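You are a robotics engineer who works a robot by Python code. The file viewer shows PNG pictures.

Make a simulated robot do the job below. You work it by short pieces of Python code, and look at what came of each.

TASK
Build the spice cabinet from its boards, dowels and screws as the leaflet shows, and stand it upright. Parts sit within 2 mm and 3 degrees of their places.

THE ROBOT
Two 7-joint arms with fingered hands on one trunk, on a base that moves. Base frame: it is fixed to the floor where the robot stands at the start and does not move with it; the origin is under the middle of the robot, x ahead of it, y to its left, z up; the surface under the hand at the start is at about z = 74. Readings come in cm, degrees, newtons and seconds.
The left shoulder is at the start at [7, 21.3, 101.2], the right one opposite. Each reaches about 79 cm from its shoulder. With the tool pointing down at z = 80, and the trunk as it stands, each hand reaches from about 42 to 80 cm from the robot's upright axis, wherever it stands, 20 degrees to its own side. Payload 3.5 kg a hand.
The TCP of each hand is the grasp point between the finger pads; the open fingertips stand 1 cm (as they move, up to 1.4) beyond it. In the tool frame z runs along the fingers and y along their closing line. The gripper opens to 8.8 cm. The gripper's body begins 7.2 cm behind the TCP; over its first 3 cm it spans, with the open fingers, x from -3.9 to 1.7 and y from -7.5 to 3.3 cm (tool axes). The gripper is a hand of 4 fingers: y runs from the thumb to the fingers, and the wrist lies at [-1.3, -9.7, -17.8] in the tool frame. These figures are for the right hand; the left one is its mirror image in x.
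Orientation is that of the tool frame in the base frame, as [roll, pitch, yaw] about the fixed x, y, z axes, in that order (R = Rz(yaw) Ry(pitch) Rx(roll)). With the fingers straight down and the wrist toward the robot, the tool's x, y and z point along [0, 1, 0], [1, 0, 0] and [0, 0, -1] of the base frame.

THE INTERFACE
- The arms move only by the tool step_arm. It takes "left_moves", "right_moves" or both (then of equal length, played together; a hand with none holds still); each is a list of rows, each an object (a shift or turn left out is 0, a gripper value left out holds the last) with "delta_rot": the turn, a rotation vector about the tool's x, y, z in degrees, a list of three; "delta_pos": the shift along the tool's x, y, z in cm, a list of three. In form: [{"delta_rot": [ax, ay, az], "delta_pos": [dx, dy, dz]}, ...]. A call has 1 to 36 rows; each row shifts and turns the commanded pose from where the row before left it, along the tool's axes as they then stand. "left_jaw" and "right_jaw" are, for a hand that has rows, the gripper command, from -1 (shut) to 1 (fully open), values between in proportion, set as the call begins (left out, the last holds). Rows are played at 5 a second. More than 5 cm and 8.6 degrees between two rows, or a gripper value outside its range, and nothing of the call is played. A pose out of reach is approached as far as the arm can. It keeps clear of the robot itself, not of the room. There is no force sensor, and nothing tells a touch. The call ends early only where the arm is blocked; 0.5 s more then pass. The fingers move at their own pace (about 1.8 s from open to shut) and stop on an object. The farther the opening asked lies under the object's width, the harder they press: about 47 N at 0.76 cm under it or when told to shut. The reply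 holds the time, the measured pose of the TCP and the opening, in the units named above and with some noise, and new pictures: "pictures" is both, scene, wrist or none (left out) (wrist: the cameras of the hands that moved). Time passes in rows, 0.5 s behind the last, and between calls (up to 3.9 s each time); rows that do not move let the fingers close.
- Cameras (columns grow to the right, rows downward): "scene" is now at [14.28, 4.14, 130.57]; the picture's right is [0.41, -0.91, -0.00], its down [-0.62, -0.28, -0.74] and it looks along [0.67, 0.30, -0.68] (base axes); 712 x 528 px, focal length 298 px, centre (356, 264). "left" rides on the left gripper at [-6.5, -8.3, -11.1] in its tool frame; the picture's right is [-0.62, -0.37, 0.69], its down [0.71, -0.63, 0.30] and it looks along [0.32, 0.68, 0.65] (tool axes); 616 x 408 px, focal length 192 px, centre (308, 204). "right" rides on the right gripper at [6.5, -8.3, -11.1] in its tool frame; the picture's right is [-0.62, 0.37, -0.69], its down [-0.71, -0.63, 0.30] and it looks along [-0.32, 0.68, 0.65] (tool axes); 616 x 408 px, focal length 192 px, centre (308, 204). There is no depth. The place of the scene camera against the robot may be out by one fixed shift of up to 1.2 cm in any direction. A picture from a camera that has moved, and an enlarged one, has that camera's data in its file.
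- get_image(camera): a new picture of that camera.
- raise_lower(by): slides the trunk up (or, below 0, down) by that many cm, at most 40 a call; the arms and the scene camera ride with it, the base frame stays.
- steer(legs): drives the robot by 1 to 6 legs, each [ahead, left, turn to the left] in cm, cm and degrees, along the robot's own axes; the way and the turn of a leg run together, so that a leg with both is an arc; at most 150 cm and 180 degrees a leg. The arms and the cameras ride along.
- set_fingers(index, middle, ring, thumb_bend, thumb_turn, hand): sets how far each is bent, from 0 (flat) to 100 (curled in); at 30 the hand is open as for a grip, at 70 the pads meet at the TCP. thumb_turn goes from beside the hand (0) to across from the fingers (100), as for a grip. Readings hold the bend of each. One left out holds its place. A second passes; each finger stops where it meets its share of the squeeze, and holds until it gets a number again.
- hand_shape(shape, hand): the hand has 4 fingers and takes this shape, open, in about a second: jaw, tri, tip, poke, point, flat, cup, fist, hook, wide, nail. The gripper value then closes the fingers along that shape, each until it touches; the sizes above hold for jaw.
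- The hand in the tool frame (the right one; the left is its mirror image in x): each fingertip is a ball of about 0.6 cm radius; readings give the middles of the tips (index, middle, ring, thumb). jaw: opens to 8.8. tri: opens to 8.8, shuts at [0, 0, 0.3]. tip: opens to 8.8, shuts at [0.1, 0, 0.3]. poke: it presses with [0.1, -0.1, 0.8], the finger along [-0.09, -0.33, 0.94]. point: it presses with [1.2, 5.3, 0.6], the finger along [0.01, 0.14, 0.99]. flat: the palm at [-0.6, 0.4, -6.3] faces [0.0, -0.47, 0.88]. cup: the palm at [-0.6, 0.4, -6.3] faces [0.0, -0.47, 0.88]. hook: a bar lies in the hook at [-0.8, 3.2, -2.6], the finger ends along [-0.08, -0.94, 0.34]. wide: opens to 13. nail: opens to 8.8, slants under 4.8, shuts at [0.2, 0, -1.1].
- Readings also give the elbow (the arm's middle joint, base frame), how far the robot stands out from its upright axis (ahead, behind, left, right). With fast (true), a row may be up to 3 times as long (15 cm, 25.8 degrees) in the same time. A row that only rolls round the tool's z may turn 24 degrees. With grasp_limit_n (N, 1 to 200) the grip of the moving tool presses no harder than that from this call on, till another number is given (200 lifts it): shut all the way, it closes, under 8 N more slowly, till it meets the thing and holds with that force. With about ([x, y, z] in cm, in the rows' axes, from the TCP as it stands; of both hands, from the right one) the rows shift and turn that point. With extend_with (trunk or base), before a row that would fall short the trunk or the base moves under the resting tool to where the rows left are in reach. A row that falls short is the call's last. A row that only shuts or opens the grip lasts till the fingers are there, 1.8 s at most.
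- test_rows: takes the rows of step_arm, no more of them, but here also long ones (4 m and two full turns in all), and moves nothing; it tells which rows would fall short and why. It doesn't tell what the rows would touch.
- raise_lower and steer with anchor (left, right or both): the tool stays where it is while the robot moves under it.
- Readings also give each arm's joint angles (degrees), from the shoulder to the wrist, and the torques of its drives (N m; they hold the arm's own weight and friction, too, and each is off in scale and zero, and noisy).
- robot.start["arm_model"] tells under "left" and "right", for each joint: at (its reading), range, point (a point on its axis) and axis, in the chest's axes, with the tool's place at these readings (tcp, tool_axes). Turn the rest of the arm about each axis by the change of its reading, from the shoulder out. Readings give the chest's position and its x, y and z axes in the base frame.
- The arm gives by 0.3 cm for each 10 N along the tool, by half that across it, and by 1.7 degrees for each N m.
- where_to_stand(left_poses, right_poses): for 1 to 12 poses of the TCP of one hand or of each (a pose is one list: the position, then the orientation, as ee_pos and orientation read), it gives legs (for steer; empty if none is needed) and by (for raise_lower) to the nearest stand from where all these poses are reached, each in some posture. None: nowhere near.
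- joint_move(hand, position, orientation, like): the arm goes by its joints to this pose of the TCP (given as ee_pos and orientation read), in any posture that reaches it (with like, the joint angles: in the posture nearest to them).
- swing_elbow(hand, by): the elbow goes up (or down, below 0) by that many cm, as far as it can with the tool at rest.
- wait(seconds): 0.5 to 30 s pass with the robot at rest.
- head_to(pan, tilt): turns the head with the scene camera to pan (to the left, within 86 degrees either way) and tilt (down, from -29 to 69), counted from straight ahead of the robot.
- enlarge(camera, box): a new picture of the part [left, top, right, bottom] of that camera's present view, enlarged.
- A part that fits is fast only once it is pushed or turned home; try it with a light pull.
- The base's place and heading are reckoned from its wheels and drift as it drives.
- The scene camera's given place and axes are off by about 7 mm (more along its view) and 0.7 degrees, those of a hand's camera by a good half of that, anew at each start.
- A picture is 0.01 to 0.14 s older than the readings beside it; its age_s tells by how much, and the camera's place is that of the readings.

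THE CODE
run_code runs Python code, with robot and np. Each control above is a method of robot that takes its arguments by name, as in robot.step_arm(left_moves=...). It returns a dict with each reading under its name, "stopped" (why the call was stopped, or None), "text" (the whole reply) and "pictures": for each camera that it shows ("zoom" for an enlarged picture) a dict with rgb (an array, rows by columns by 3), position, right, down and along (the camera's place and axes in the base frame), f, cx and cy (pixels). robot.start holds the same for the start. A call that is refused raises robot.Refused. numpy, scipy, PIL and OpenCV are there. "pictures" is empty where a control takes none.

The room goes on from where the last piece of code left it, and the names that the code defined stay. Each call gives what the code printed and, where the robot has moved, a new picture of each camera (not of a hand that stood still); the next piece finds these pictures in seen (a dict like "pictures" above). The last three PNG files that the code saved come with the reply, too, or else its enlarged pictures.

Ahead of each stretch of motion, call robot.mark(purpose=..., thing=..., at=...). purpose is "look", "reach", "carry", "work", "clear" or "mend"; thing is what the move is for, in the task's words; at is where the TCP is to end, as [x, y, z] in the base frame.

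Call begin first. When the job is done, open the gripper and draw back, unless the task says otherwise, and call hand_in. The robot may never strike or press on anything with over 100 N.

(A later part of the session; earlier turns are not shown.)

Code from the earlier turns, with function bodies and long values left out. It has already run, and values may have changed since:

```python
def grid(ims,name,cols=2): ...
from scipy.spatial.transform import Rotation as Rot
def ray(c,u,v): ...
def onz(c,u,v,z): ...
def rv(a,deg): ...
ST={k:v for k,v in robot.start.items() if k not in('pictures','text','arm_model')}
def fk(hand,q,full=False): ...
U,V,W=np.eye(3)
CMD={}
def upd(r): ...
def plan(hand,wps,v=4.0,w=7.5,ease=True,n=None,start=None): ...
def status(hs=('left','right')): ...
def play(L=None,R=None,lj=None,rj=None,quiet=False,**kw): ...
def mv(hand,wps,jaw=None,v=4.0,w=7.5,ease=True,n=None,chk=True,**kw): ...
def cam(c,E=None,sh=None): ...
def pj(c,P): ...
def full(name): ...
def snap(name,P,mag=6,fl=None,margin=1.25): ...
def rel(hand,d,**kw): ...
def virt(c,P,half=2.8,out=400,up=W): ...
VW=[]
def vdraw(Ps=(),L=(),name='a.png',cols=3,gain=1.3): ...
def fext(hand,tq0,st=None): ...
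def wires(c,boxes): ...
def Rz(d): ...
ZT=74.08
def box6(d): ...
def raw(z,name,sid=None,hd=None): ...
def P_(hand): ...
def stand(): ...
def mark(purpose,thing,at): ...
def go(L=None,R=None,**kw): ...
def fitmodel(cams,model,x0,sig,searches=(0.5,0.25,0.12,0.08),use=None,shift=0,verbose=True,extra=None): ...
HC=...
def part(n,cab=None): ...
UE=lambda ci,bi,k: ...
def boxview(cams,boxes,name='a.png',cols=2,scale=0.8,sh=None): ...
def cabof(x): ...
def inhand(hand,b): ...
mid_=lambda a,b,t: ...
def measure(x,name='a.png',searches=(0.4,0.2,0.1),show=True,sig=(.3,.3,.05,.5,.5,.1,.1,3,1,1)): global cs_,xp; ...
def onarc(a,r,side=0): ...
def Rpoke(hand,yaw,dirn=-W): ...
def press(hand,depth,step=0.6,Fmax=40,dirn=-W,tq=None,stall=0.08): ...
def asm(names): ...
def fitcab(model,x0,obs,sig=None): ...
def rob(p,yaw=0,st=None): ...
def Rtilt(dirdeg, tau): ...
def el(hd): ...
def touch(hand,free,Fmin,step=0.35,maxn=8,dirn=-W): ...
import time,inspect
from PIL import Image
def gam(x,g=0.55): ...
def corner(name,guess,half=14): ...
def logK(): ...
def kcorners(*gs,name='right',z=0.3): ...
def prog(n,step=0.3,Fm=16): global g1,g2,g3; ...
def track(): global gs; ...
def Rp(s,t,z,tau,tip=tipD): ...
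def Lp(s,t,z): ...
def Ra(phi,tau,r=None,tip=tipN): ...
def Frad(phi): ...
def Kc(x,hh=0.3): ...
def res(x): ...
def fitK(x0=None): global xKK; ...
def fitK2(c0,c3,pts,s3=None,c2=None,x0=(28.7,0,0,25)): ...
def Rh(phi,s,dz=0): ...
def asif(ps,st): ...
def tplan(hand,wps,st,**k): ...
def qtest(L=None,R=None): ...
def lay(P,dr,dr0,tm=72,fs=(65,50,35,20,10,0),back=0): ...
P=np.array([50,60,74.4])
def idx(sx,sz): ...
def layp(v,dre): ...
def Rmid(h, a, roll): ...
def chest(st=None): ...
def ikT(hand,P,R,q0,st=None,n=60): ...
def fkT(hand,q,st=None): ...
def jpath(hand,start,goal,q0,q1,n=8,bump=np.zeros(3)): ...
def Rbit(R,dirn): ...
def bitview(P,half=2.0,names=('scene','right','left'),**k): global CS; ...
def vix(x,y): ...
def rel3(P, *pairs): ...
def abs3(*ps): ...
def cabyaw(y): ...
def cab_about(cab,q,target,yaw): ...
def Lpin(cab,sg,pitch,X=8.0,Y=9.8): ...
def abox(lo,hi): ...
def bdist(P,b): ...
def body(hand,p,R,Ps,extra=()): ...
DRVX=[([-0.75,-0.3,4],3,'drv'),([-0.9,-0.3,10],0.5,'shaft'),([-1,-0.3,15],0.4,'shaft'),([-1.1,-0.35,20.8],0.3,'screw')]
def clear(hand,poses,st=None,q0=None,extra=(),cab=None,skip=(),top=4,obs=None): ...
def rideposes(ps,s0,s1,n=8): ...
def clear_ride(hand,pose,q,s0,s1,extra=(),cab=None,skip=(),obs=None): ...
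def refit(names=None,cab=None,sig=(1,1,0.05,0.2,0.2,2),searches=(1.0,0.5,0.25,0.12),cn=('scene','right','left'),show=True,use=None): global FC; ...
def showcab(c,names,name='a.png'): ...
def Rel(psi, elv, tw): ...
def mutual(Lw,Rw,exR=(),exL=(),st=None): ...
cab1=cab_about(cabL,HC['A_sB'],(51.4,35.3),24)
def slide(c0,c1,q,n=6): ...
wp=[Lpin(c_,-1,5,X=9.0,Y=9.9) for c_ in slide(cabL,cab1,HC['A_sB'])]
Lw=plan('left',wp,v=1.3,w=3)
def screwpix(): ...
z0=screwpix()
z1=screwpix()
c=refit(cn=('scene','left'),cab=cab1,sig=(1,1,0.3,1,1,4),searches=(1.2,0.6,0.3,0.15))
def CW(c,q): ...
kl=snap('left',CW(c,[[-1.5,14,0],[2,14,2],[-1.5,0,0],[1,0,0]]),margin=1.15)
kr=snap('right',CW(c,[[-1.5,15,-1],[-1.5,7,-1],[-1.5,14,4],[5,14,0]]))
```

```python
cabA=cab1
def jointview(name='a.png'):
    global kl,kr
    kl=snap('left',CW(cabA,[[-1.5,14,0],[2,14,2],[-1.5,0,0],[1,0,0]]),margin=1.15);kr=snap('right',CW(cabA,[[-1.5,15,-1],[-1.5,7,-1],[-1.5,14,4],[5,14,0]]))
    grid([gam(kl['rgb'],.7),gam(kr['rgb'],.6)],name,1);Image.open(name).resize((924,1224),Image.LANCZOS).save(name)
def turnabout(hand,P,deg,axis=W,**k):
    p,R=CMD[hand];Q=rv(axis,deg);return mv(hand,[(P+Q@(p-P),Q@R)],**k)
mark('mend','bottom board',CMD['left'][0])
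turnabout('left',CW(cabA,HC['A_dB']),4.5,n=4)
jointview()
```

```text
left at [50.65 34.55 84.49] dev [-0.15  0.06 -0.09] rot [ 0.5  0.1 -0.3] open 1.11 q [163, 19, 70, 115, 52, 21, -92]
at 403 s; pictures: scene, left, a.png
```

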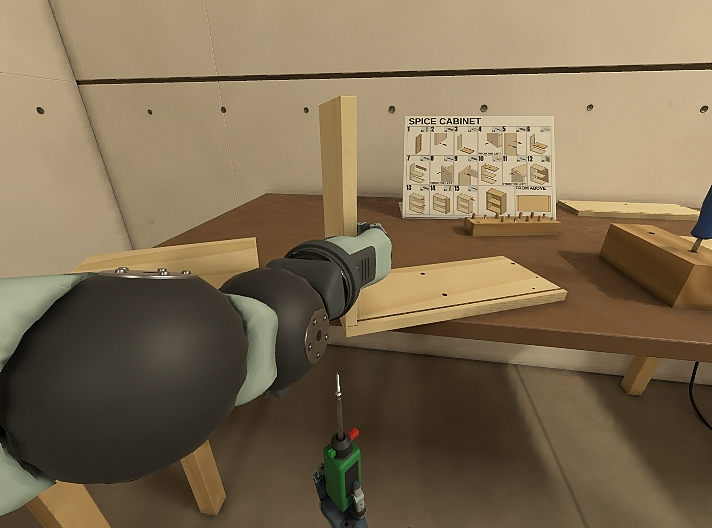

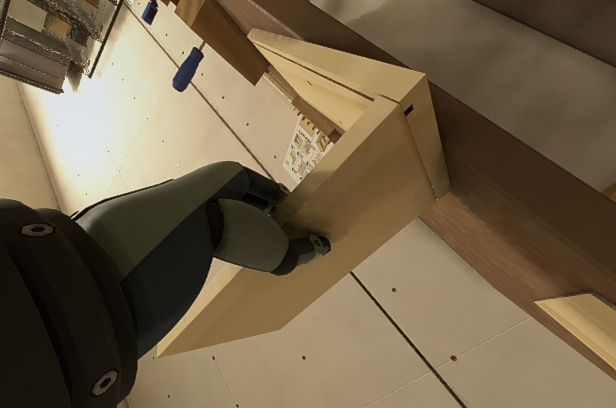

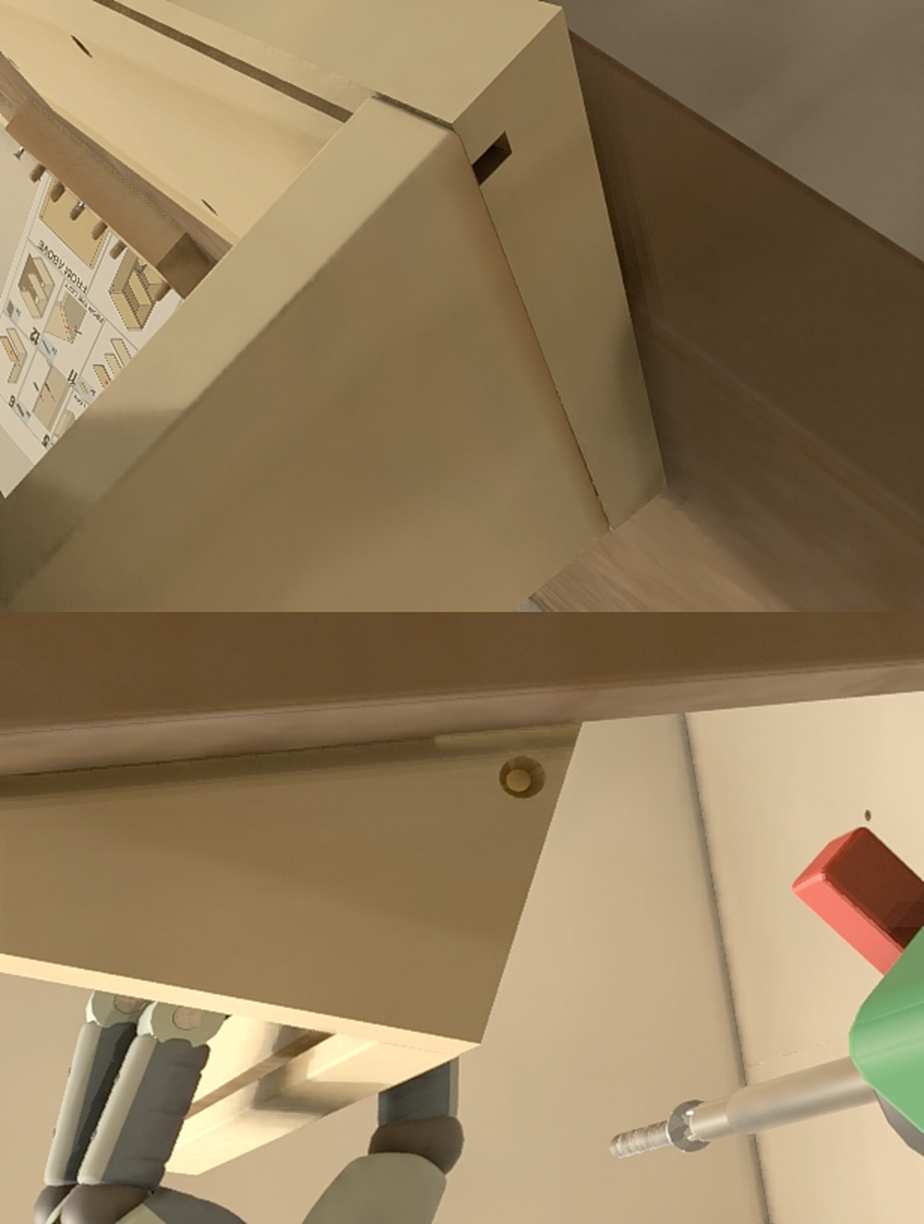

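```python
H=onz(cam(kr),348-.17,110-.17,ZT);print(H)
pR,RR=P_('right');ST_T=np.array([-1.3,-0.3,20.8])
o_,d_=ray(cam(kr),616/1.5,(1146-612)/1.5);t_=((pR+RR@[0,0,20.8]-o_)@RR[:,2])/(d_@RR[:,2]);ST_T=RR.T@(o_+t_*d_-pR);print(ST_T)
BA=(ST_T-np.array([-0.8,-0.3,4.7]));BA/=np.linalg.norm(BA);print(BA,RR@BA)
Ru=Rbit(CMD['right'][1],W);tg=H-W*1.4
mark('carry','screw',H-Ru@ST_T)
Rw=plan('right',[(tg-W*1.6-U*1.2-Ru@ST_T,Ru),tg-Ru@ST_T],v=1.6);clear('right',Rw,extra=DRVX,cab=cabA);go(R=Rw)
bitview(H-W*1.0,half=2.5)
```

```text
[51.75 34.91 74.08]
[-1.43 -0.1  20.8 ]
[-0.04  0.01  1.  ] [0.   0.02 1.  ]
right ikerr 0.0 [(1.0, 'table', 'screw', 6), (1.1, 'A', 'screw', 6), (2.6, 'bot', 'screw', 6), (40.7, 'bench', 'drv', 6)] q [29, 2, 114, 63, -60, -46, 53]
right at [52.42 34.88 51.92] dev [-0.03  0.09  0.08] rot [ 0.3 -0.1  0. ] open 2.79 q [32, 2, 110, 60, -66, -44, 57]
at 406 s; pictures: scene, right, a.png
```

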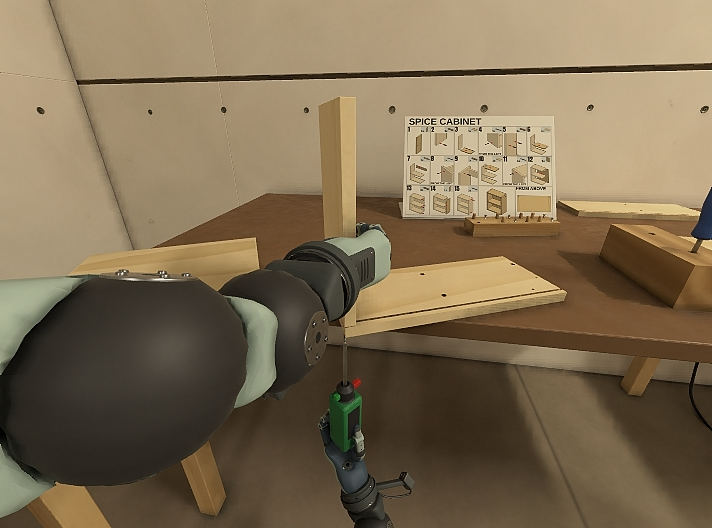

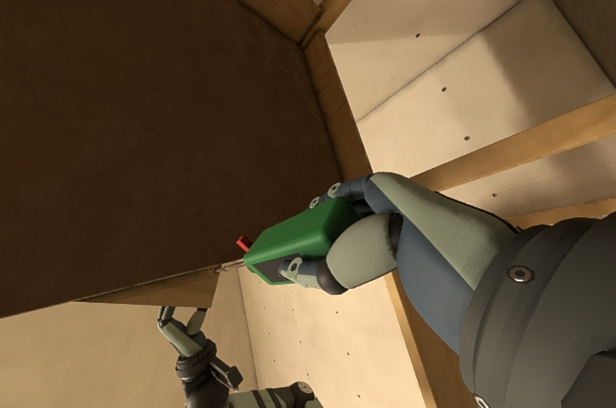

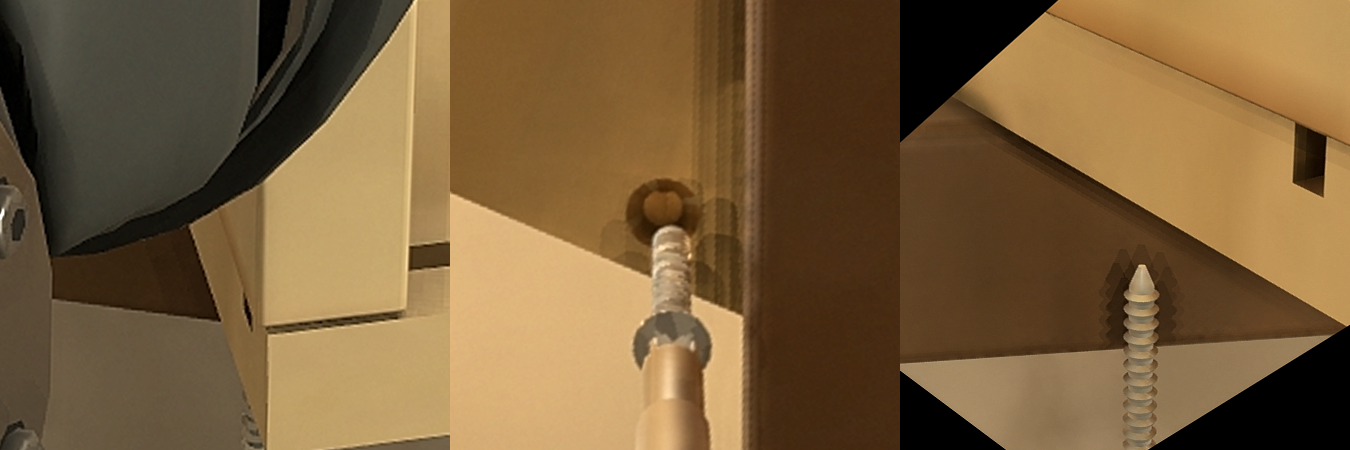

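```python
kl=snap('left',CW(cabA,[[-1.5,14,0],[2,14,2],[-1.5,0,0],[1,0,0],[-5,9,0]]),margin=1.15)
Image.fromarray(gam(kl['rgb'],.7)).resize((1232,816),Image.LANCZOS).save('b.png')
mA=asm(['A','bot']);mA.R0=cabA[1]
xA=fitmodel([kl,full('left')|{'rgb':robot.get_image(camera='left')['pictures']['left']['rgb']}],mA,np.r_[cabA[0],0,0,0],(1,1,.5,1,1,2),(0.5,0.25,0.12,0.08))
cL=(xA[:3],Rot.from_rotvec(np.radians(xA[3:6])).as_matrix()@cabA[1])
hL=CW(cL,[-1.5,9,.75]);uv=pj(VW[2],hL)[0]+VW[2]['off'];print(hL,uv)
vdraw([hL],wires(VW[2],[part('A',cL)]))
d=rel3(H,((671,236),(662,213)),((1142,264),tuple(uv)))
```

```text
fit [59.33 39.41 75.6  -0.22 -0.08  0.53] n 504 inl 429 edges 28 sd [0.02 0.01 0.01 0.03 0.05 0.03] shift 
[51.46 34.98 74.11] [1121.64  145.95]
rel [-0.1   0.21  1.45] res [-0.    0.03  0.02 -0.01]
at 406 s; pictures: b.png, a.png
```

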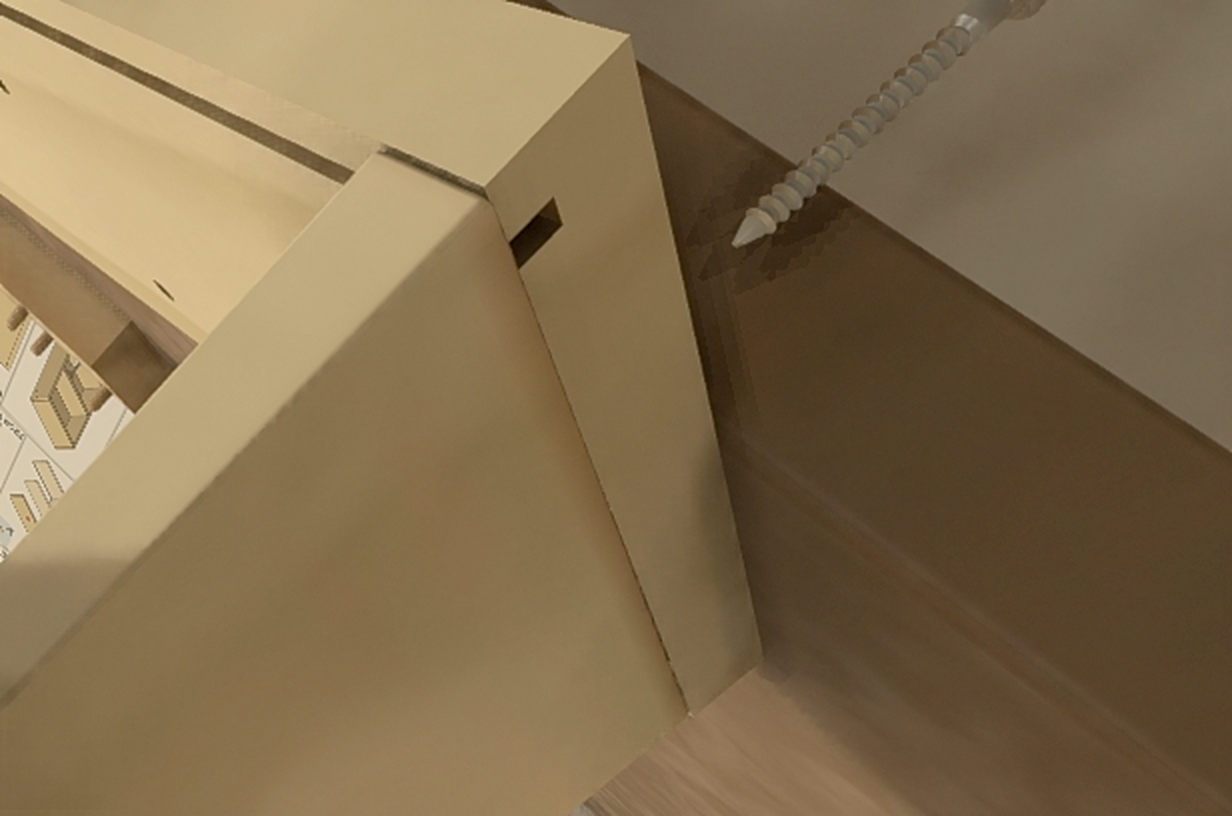

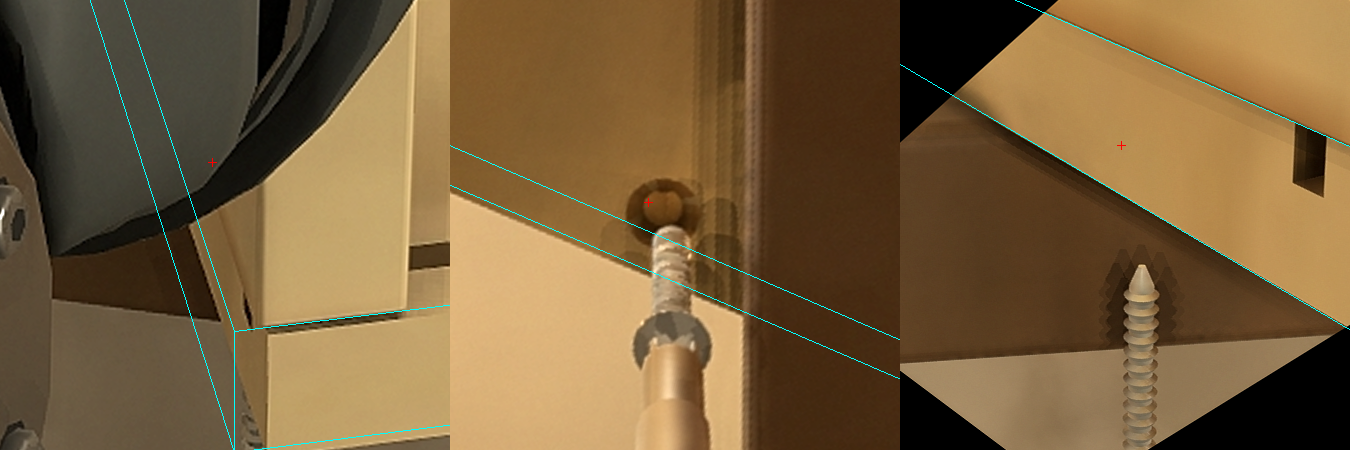

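```python
mv('right',[CMD['right'][0]+[-0.1,0.21,0.5],CMD['right'][0]+[-0.1,0.21,1.45]],v=0.6,quiet=True)
tqR=np.array(ST['right_joint torques']);tqL=np.array(ST['left_joint torques'])
bitview(H-W*1.0,half=2.0,names=('right','left'))
```

```text
at 407 s; pictures: scene, right, a.png
```

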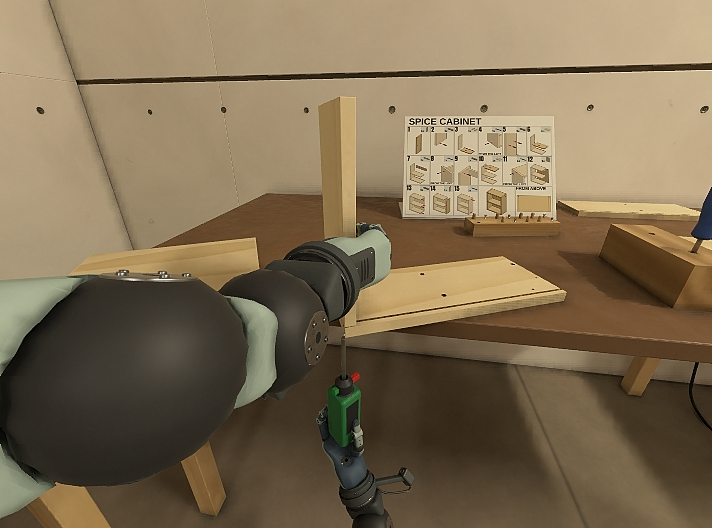

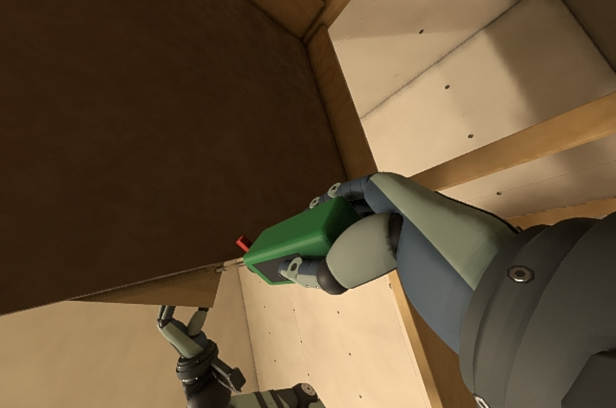

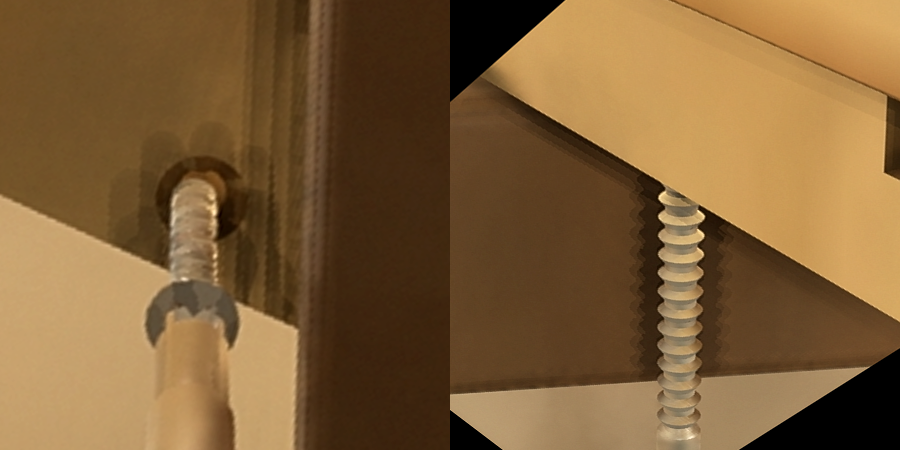

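```python
rel('right',VW[0]['M'][:,0]*0.05+W*0.5,n=2,quiet=True)
def slog(tag=''):
    print(tag,'z %.2f cmd %.2f'%(P_('right')[0][2],CMD['right'][0][2]),'FR',fext('right',tqR).round(1),'FL',fext('left',tqL).round(1),'t',ST['time_s'])
slog()
for i in range(4):
    rel('right',W*0.35,n=1,quiet=True);slog()
    if fext('right',tqR)[2]<-7: break
bitview(H-W*1.2,half=2.0,names=('right','left'))
```

```text
z 53.91 cmd 53.79 FR [-0.1  0.5  0.2] FL [ 0.6 -0.1 -0.1] t 407.9
 z 54.27 cmd 54.14 FR [1.  0.4 0.5] FL [-0.2 -0.5  0.4] t 408.7
 z 54.69 cmd 54.49 FR [-0.4  0.6  0.1] FL [ 0.3 -0.9  0.4] t 409.4
 z 54.90 cmd 54.84 FR [-0.7  0.6  0.3] FL [-0.1 -1.   0.5] t 409.9
 z 55.18 cmd 55.19 FR [ 0.1  1.1 -2.1] FL [ 1.5 -1.1  0.8] t 410.6
at 411 s; pictures: scene, right, a.png
```

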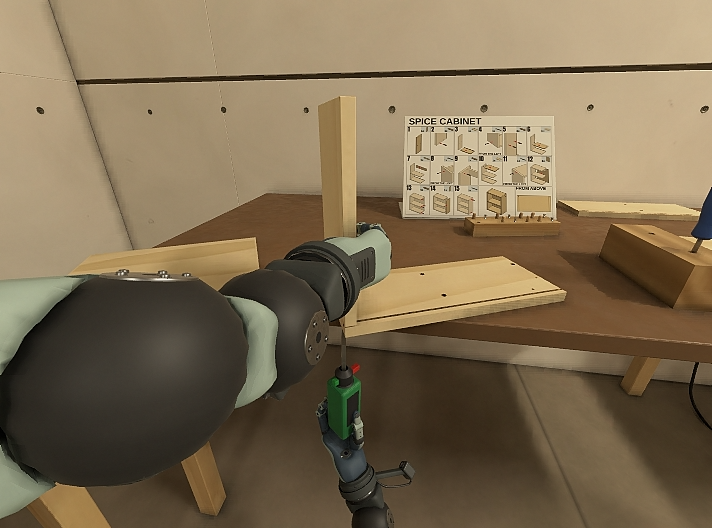

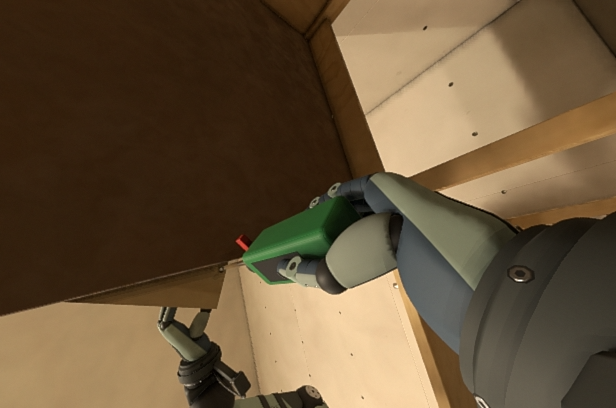

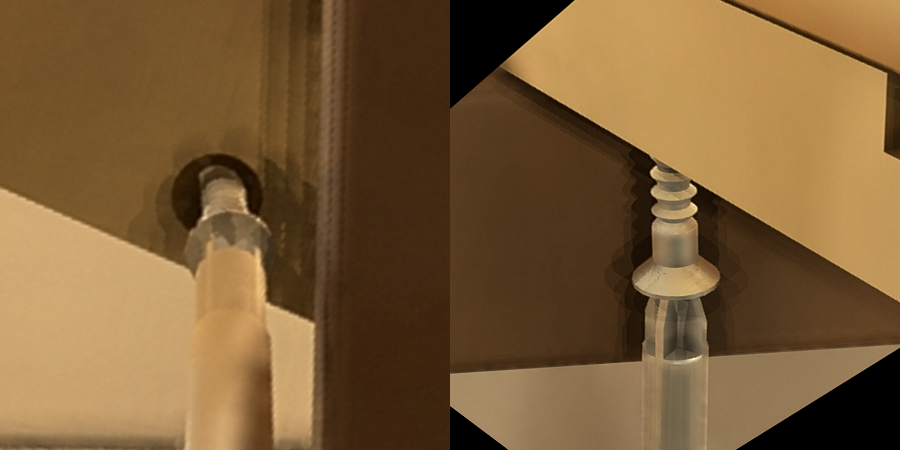

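```python
mark('work','screw',CMD['right'][0]+W*2)
shots=[]
def shot():
    c=snap('left',np.array([H-W*3,H+W*2.5]));v=virt(c,H-W*0.2,2.6,340);shots.append(np.clip(v['rgb']*1.3,0,255).astype(np.uint8))
def both2(dl,dr,n=1):
    play(L=plan('left',[CMD['left'][0]+W*dl],n=n,ease=False),R=plan('right',[CMD['right'][0]+W*dr],n=n,ease=False),quiet=True)
shot()
for i in range(3):
    both2(-0.2,0.15);slog();shot()
grid(shots,'a.png',4)
```

```text
z 55.21 cmd 55.34 FR [-0.9 -0.1 -7.7] FL [-0.2 -0.3  6.7] t 411.9
 z 55.30 cmd 55.49 FR [ 0.3  0.6 -8.3] FL [ 1.3 -1.2  8.5] t 412.7
 z 55.24 cmd 55.64 FR [ -0.3   0.7 -11.9] FL [ 1.1 -0.9 12.3] t 413.5
at 414 s; pictures: scene, a.png
```

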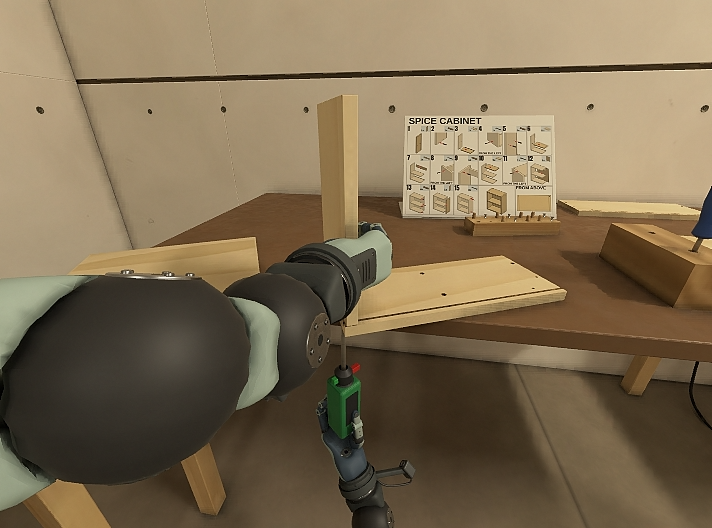

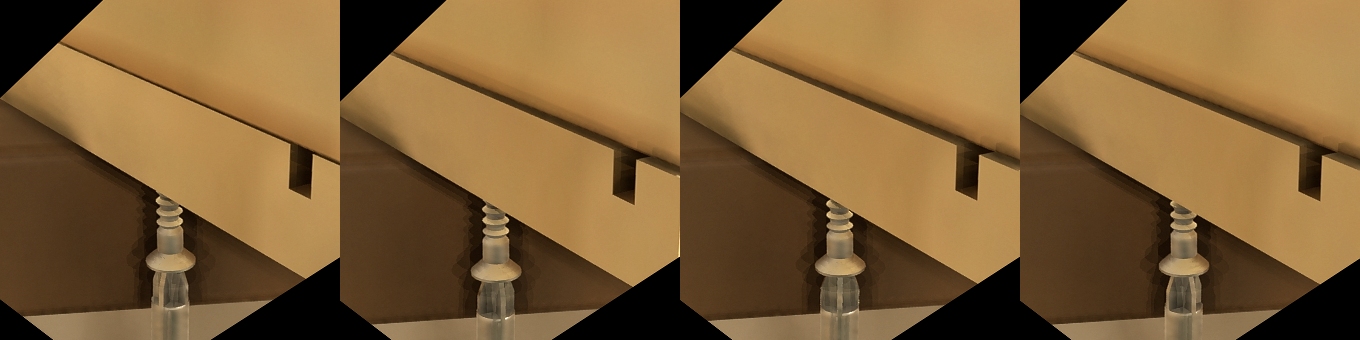

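```python
shots=[];ts=[]
fl=full('left');c=snap('left',np.array([H-W*3,H-W*0.5]),fl=fl)
uv=pj(fl,H-W*1.8)[0];box=[uv[0]-51,uv[1]-34,uv[0]+51,uv[1]+34]
for i in range(10):
    r=robot.enlarge(camera='left',box=[float(b) for b in box]);z=r['pictures']['zoom'];ts.append((round(time.time()%100,2),z.get('age_s')))
    v=virt(raw(z,'left'),H-W*1.8,1.3,270);shots.append(np.clip(v['rgb']*1.4,0,255).astype(np.uint8))
print(ts,r['text'][:300]);grid(shots,'b.png',5)
jointview()
```

```text
[(87.29, 0.045), (87.72, 0.045), (88.16, 0.045), (88.55, 0.045), (88.95, 0.045), (89.41, 0.045), (89.86, 0.045), (90.22, 0.045), (90.62, 0.045), (91.07, 0.045)] 6.00 times; it has an f, cx and cy of its own
at 417 s; pictures: b.png, a.png
```

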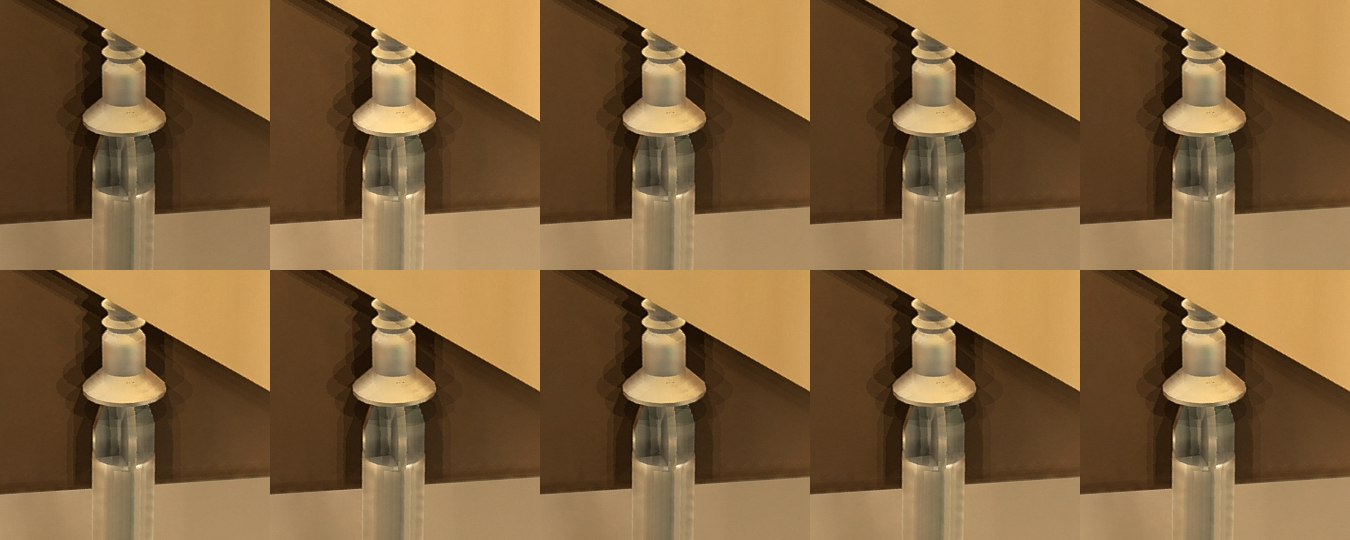

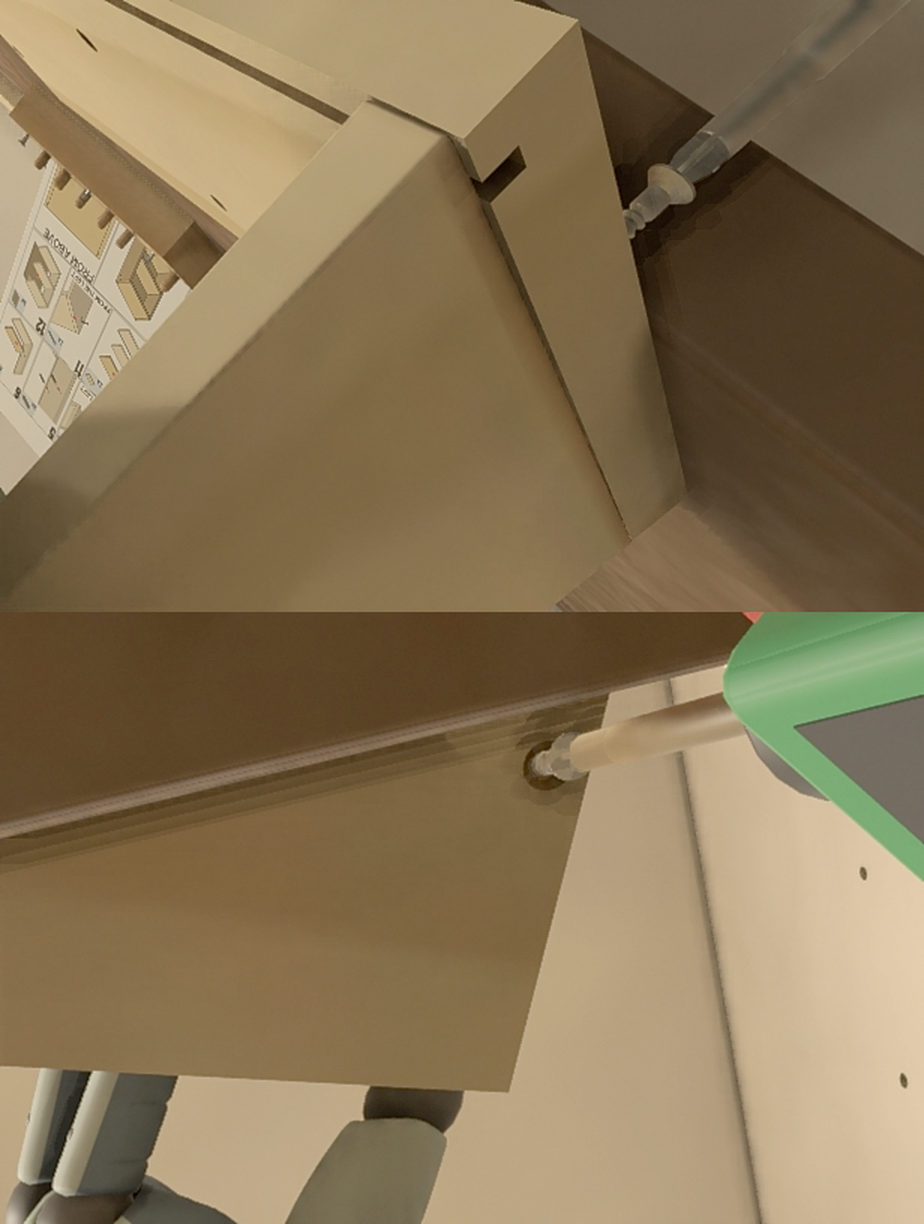

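```python
shots=[];r=upd(robot.wait(seconds=0.5));slog();shot()
for i in range(3):
    both2(0,0.4,n=3);slog();shot()
grid(shots,'a.png',4)
```

```text
z 55.46 cmd 55.64 FR [-0.3  0.2 -8.6] FL [ 2.2 -1.4 12.1] t 417.6
 z 55.59 cmd 56.04 FR [ -1.3  -0.6 -15.6] FL [ 2.2 -1.1 12.6] t 418.8
 z 55.86 cmd 56.44 FR [ -0.5   0.  -18. ] FL [ 1.5 -0.9 14.2] t 419.8
 z 56.25 cmd 56.84 FR [ -0.5   0.5 -19.4] FL [ 0.5 -0.7 15.8] t 421.0
at 421 s; pictures: scene, right, a.png
```

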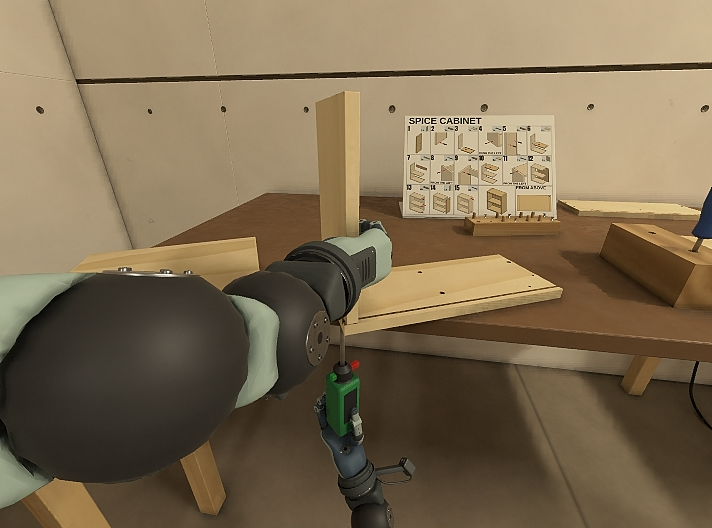

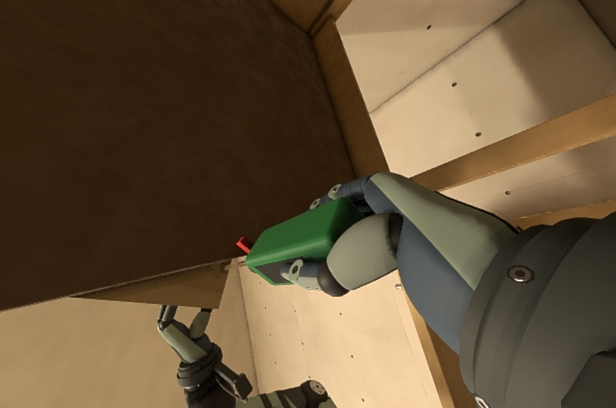

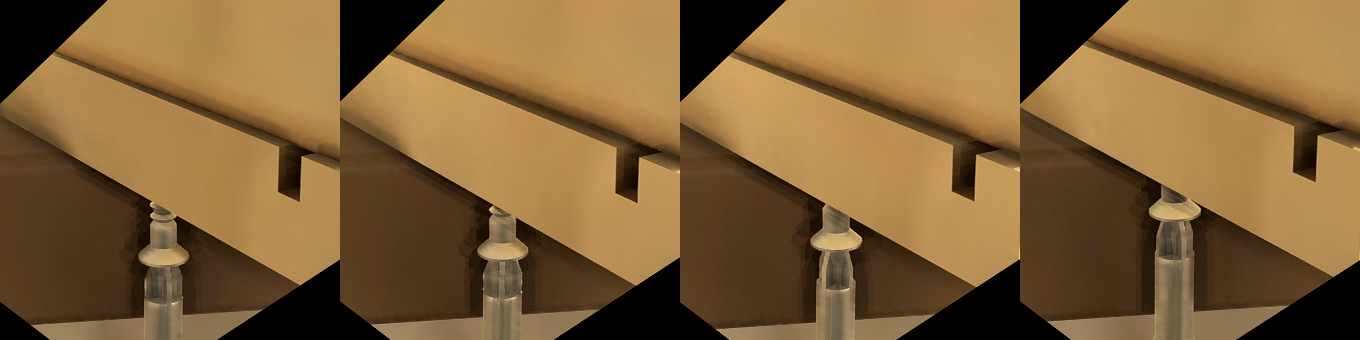

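```python
shots=[];slog();shot()
both2(0,0.15,n=6);slog();shot()
both2(0,0.2,n=5);slog();shot()
grid(shots,'a.png',4);print(ST['right_fingertips'])
kr=snap('right',np.array([H-W*4,H+V*2,H-V*2]));Image.fromarray(gam(kr['rgb'],.6)).save('b.png')
```

```text
z 56.25 cmd 56.84 FR [ -0.5   0.5 -19.4] FL [ 0.5 -0.7 15.8] t 421.0
 z 56.40 cmd 56.99 FR [ -0.2   0.6 -16.3] FL [ 0.7 -0.5 12.6] t 426.3
 z 56.49 cmd 57.19 FR [ -0.4   0.3 -18.3] FL [ 1.  -0.7 14.3] t 427.9
[[0.48, 1.99, 0.36], [-0.86, 2.39, 0.22], [-2.28, 2.7, -0.01], [-1.12, -2.58, 0.15]]
at 429 s; pictures: scene, right, a.png, b.png
```

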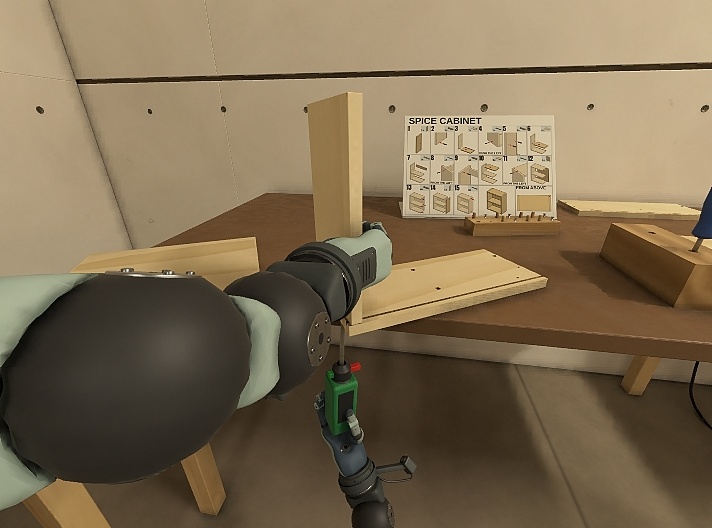

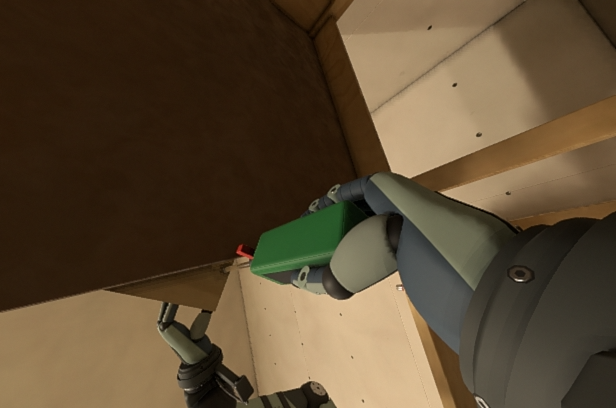

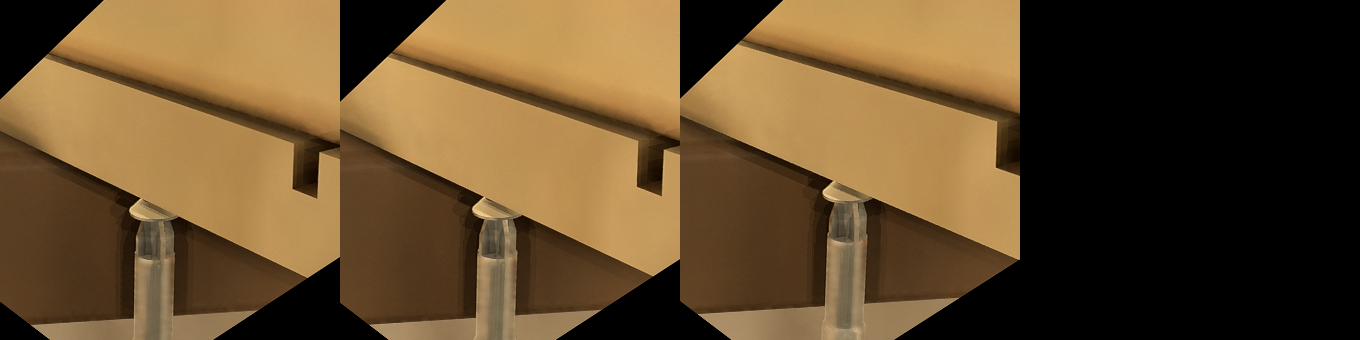

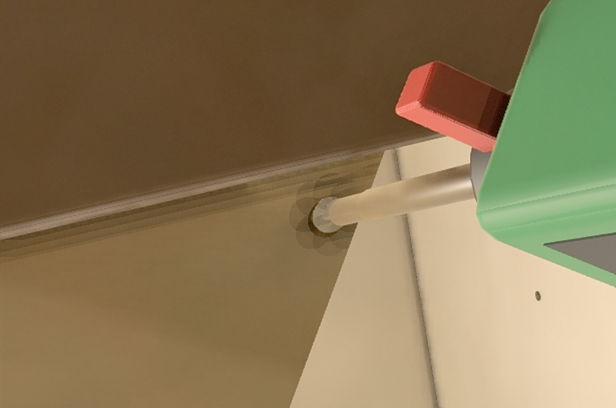

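```python
print(ST['left_fingertips'])
play(L=[CMD['left']],R=[CMD['right']],grasp_limit_n=200,quiet=True)
slog();print(ST['left_fingertips'],ST['right_fingertips'],ST['left_bend'],ST['right_bend']);status()
shots=[];shot();grid(shots,'a.png',4)
```

```text
[[-0.37, 1.12, 0.36], [0.95, 1.24, 0.34], [2.47, 1.16, 0.05], [-0.04, -0.97, 0.18]]
 z 56.72 cmd 57.19 FR [  1.6   1.4 -14.9] FL [-0.7 -1.1 12.7] t 431.6
[[-0.56, 1.05, 0.32], [1.24, 1.15, 0.27], [2.39, 1.06, 0.01], [0.11, -0.93, 0.26]] [[0.72, 1.67, 0.16], [-0.59, 2.46, 0.28], [-2.25, 2.77, -0.02], [-1.62, -2.39, -0.02]] [66.0, 65.0, 65.0, 65.0, 100.0] [61.0, 54.0, 50.0, 60.0, 100.0]
left at [50.71 34.5  84.3 ] dev [-0.09  0.02  0.32] rot [ 0.5 -0.3 -0.1] open 0.77 q [159, 20, 75, 114, 57, 23, -93]
right at [52.25 34.92 56.72] dev [-0.16 -0.08 -0.47] rot [-0.   0.3 -0.5] open 2.6 q [37, 8, 104, 74, -64, -32, 50]
at 432 s; pictures: scene, right, a.png
```

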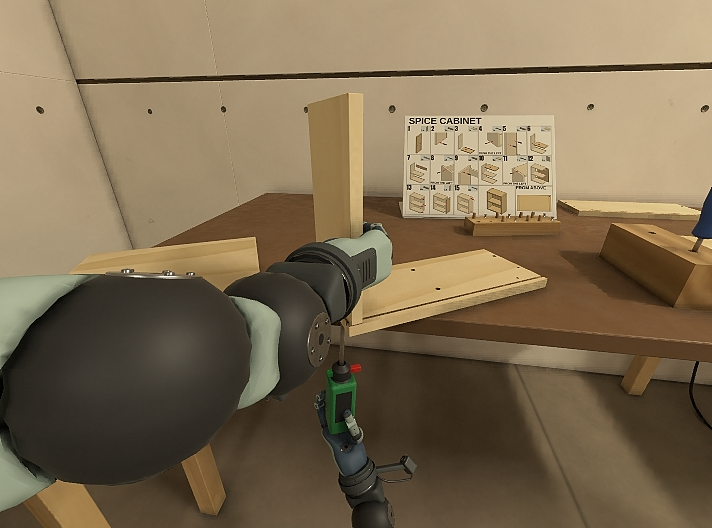

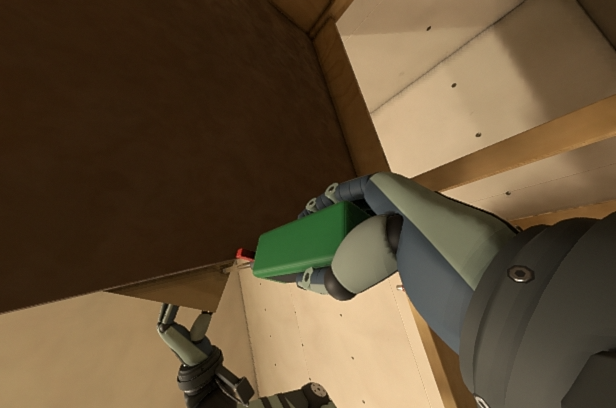

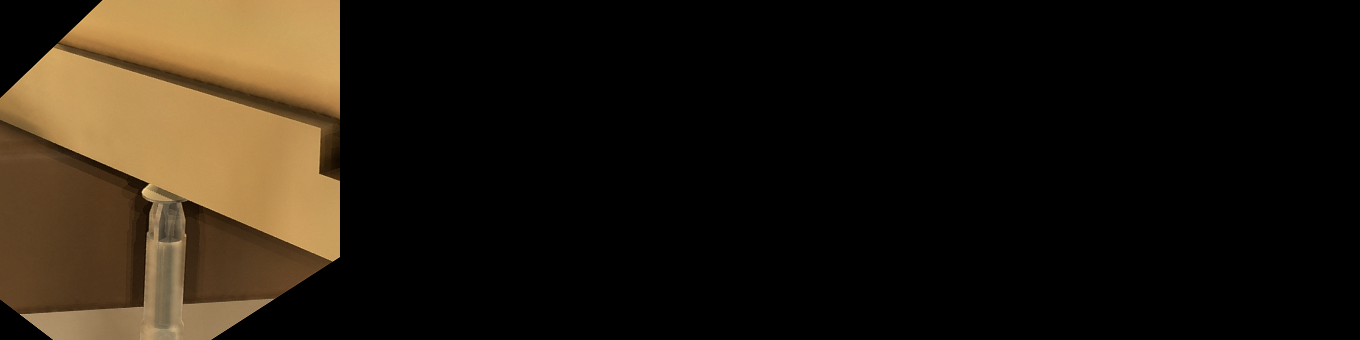

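```python
def wrench(hand,tq0,st=None):
    st=st or ST;p,R,Ps,As=fk(hand,st[hand+'_joint angles'],True);J=np.vstack([np.cross(As,p-Ps).T/100,As.T])
    w=np.array([1,1,1,1,3,3,3.]);f=np.linalg.lstsq(J.T*w[:,None],-(np.array(st[hand+'_joint torques'])-tq0)*w,rcond=None)[0]
    Q=Rz(stand()[2]);return Q@f[:3],Q@f[3:]
print(wrench('right',tqR),wrench('left',tqL));print(np.array(ST['right_joint torques'])-tqR,np.array(ST['left_joint torques'])-tqL)
pR,RR=P_('right')
ks=snap('scene',np.array([pR-W*9,pR+W*19]));kr=snap('right',np.array([pR+RR@[0,0,-7],pR+RR@[0,0,18],pR+RR@[-3,-4,0],pR+RR@[3,4,0]]))
Image.fromarray(gam(ks['rgb'],.7)).resize((1068,792),Image.LANCZOS).save('a.png');Image.fromarray(gam(kr['rgb'],.6)).resize((1232,816),Image.LANCZOS).save('b.png')
```

```text
(array([  1.02,   3.37, -15.57]), array([ 0.62,  0.18, -0.62])) (array([ 0.08, -3.73, 14.48]), array([0.07, 0.59, 0.86]))
[ 6.58 -1.91  3.31  4.05 -1.28 -1.69  0.02] [-5.8  -1.54 -3.14  4.31  0.33 -2.3   0.29]
at 432 s; pictures: a.png, b.png
```

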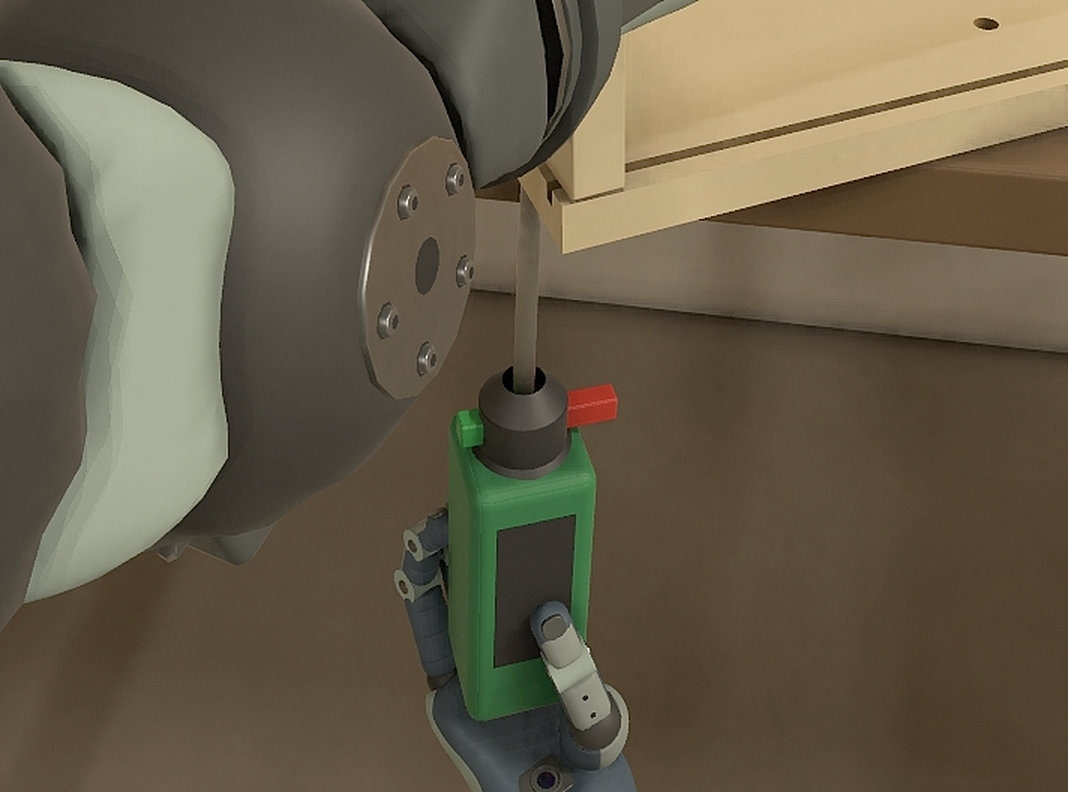

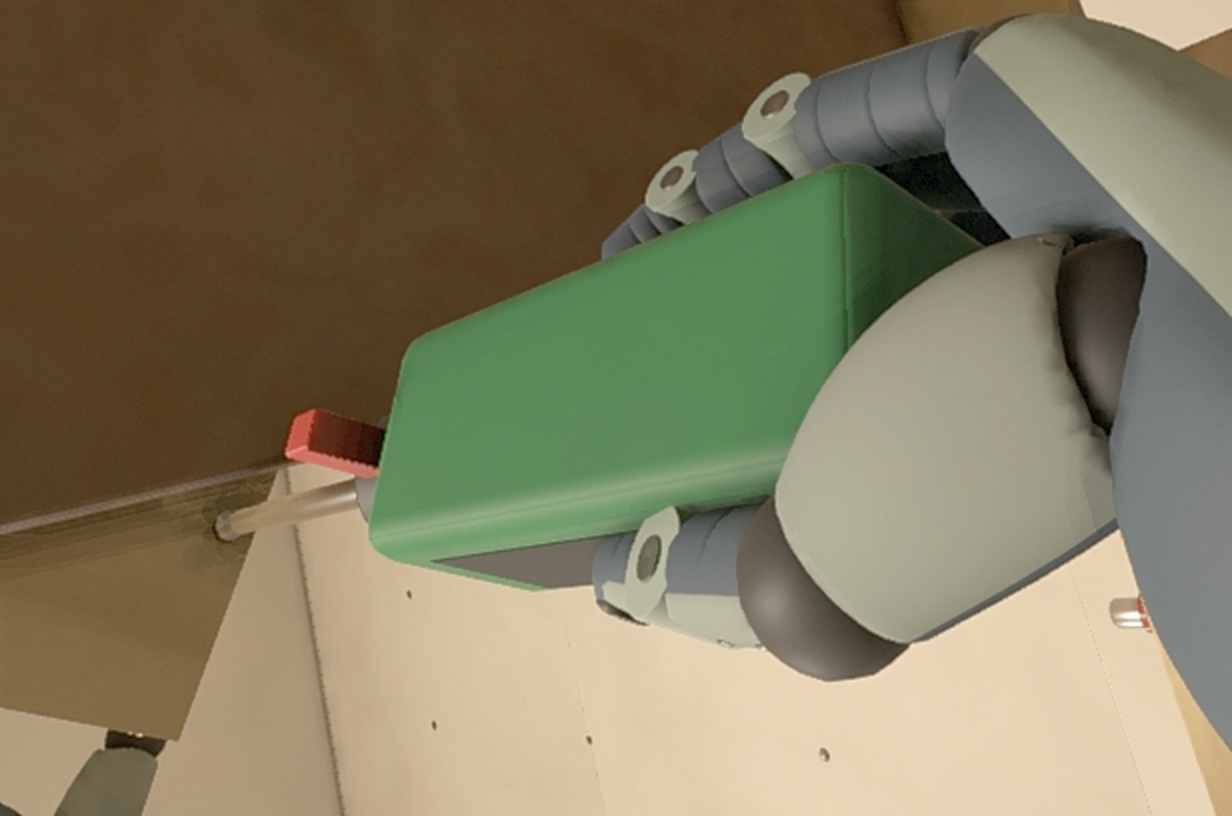

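```python
fl=full('left');im=robot.get_image(camera='left')['pictures']['left']['rgb']
cabA=cab_about(cabA,HC['A_sB'],(51.5,35.0),36)
kl=snap('left',CW(cabA,[[-1.5,14,0],[2,14,2],[-1.5,0,0],[1,0,0],[-5,9,0]]),margin=1.15)
mA=asm(['A']);mA.R0=cabA[1]
Image.fromarray(gam(kl['rgb'],.7)).resize((1232,816),Image.LANCZOS).save('b.png')
bitview(H-W*0.3,half=1.6,names=('right','left'),gain=1.6)
```

```text
at 432 s; pictures: b.png, a.png
```

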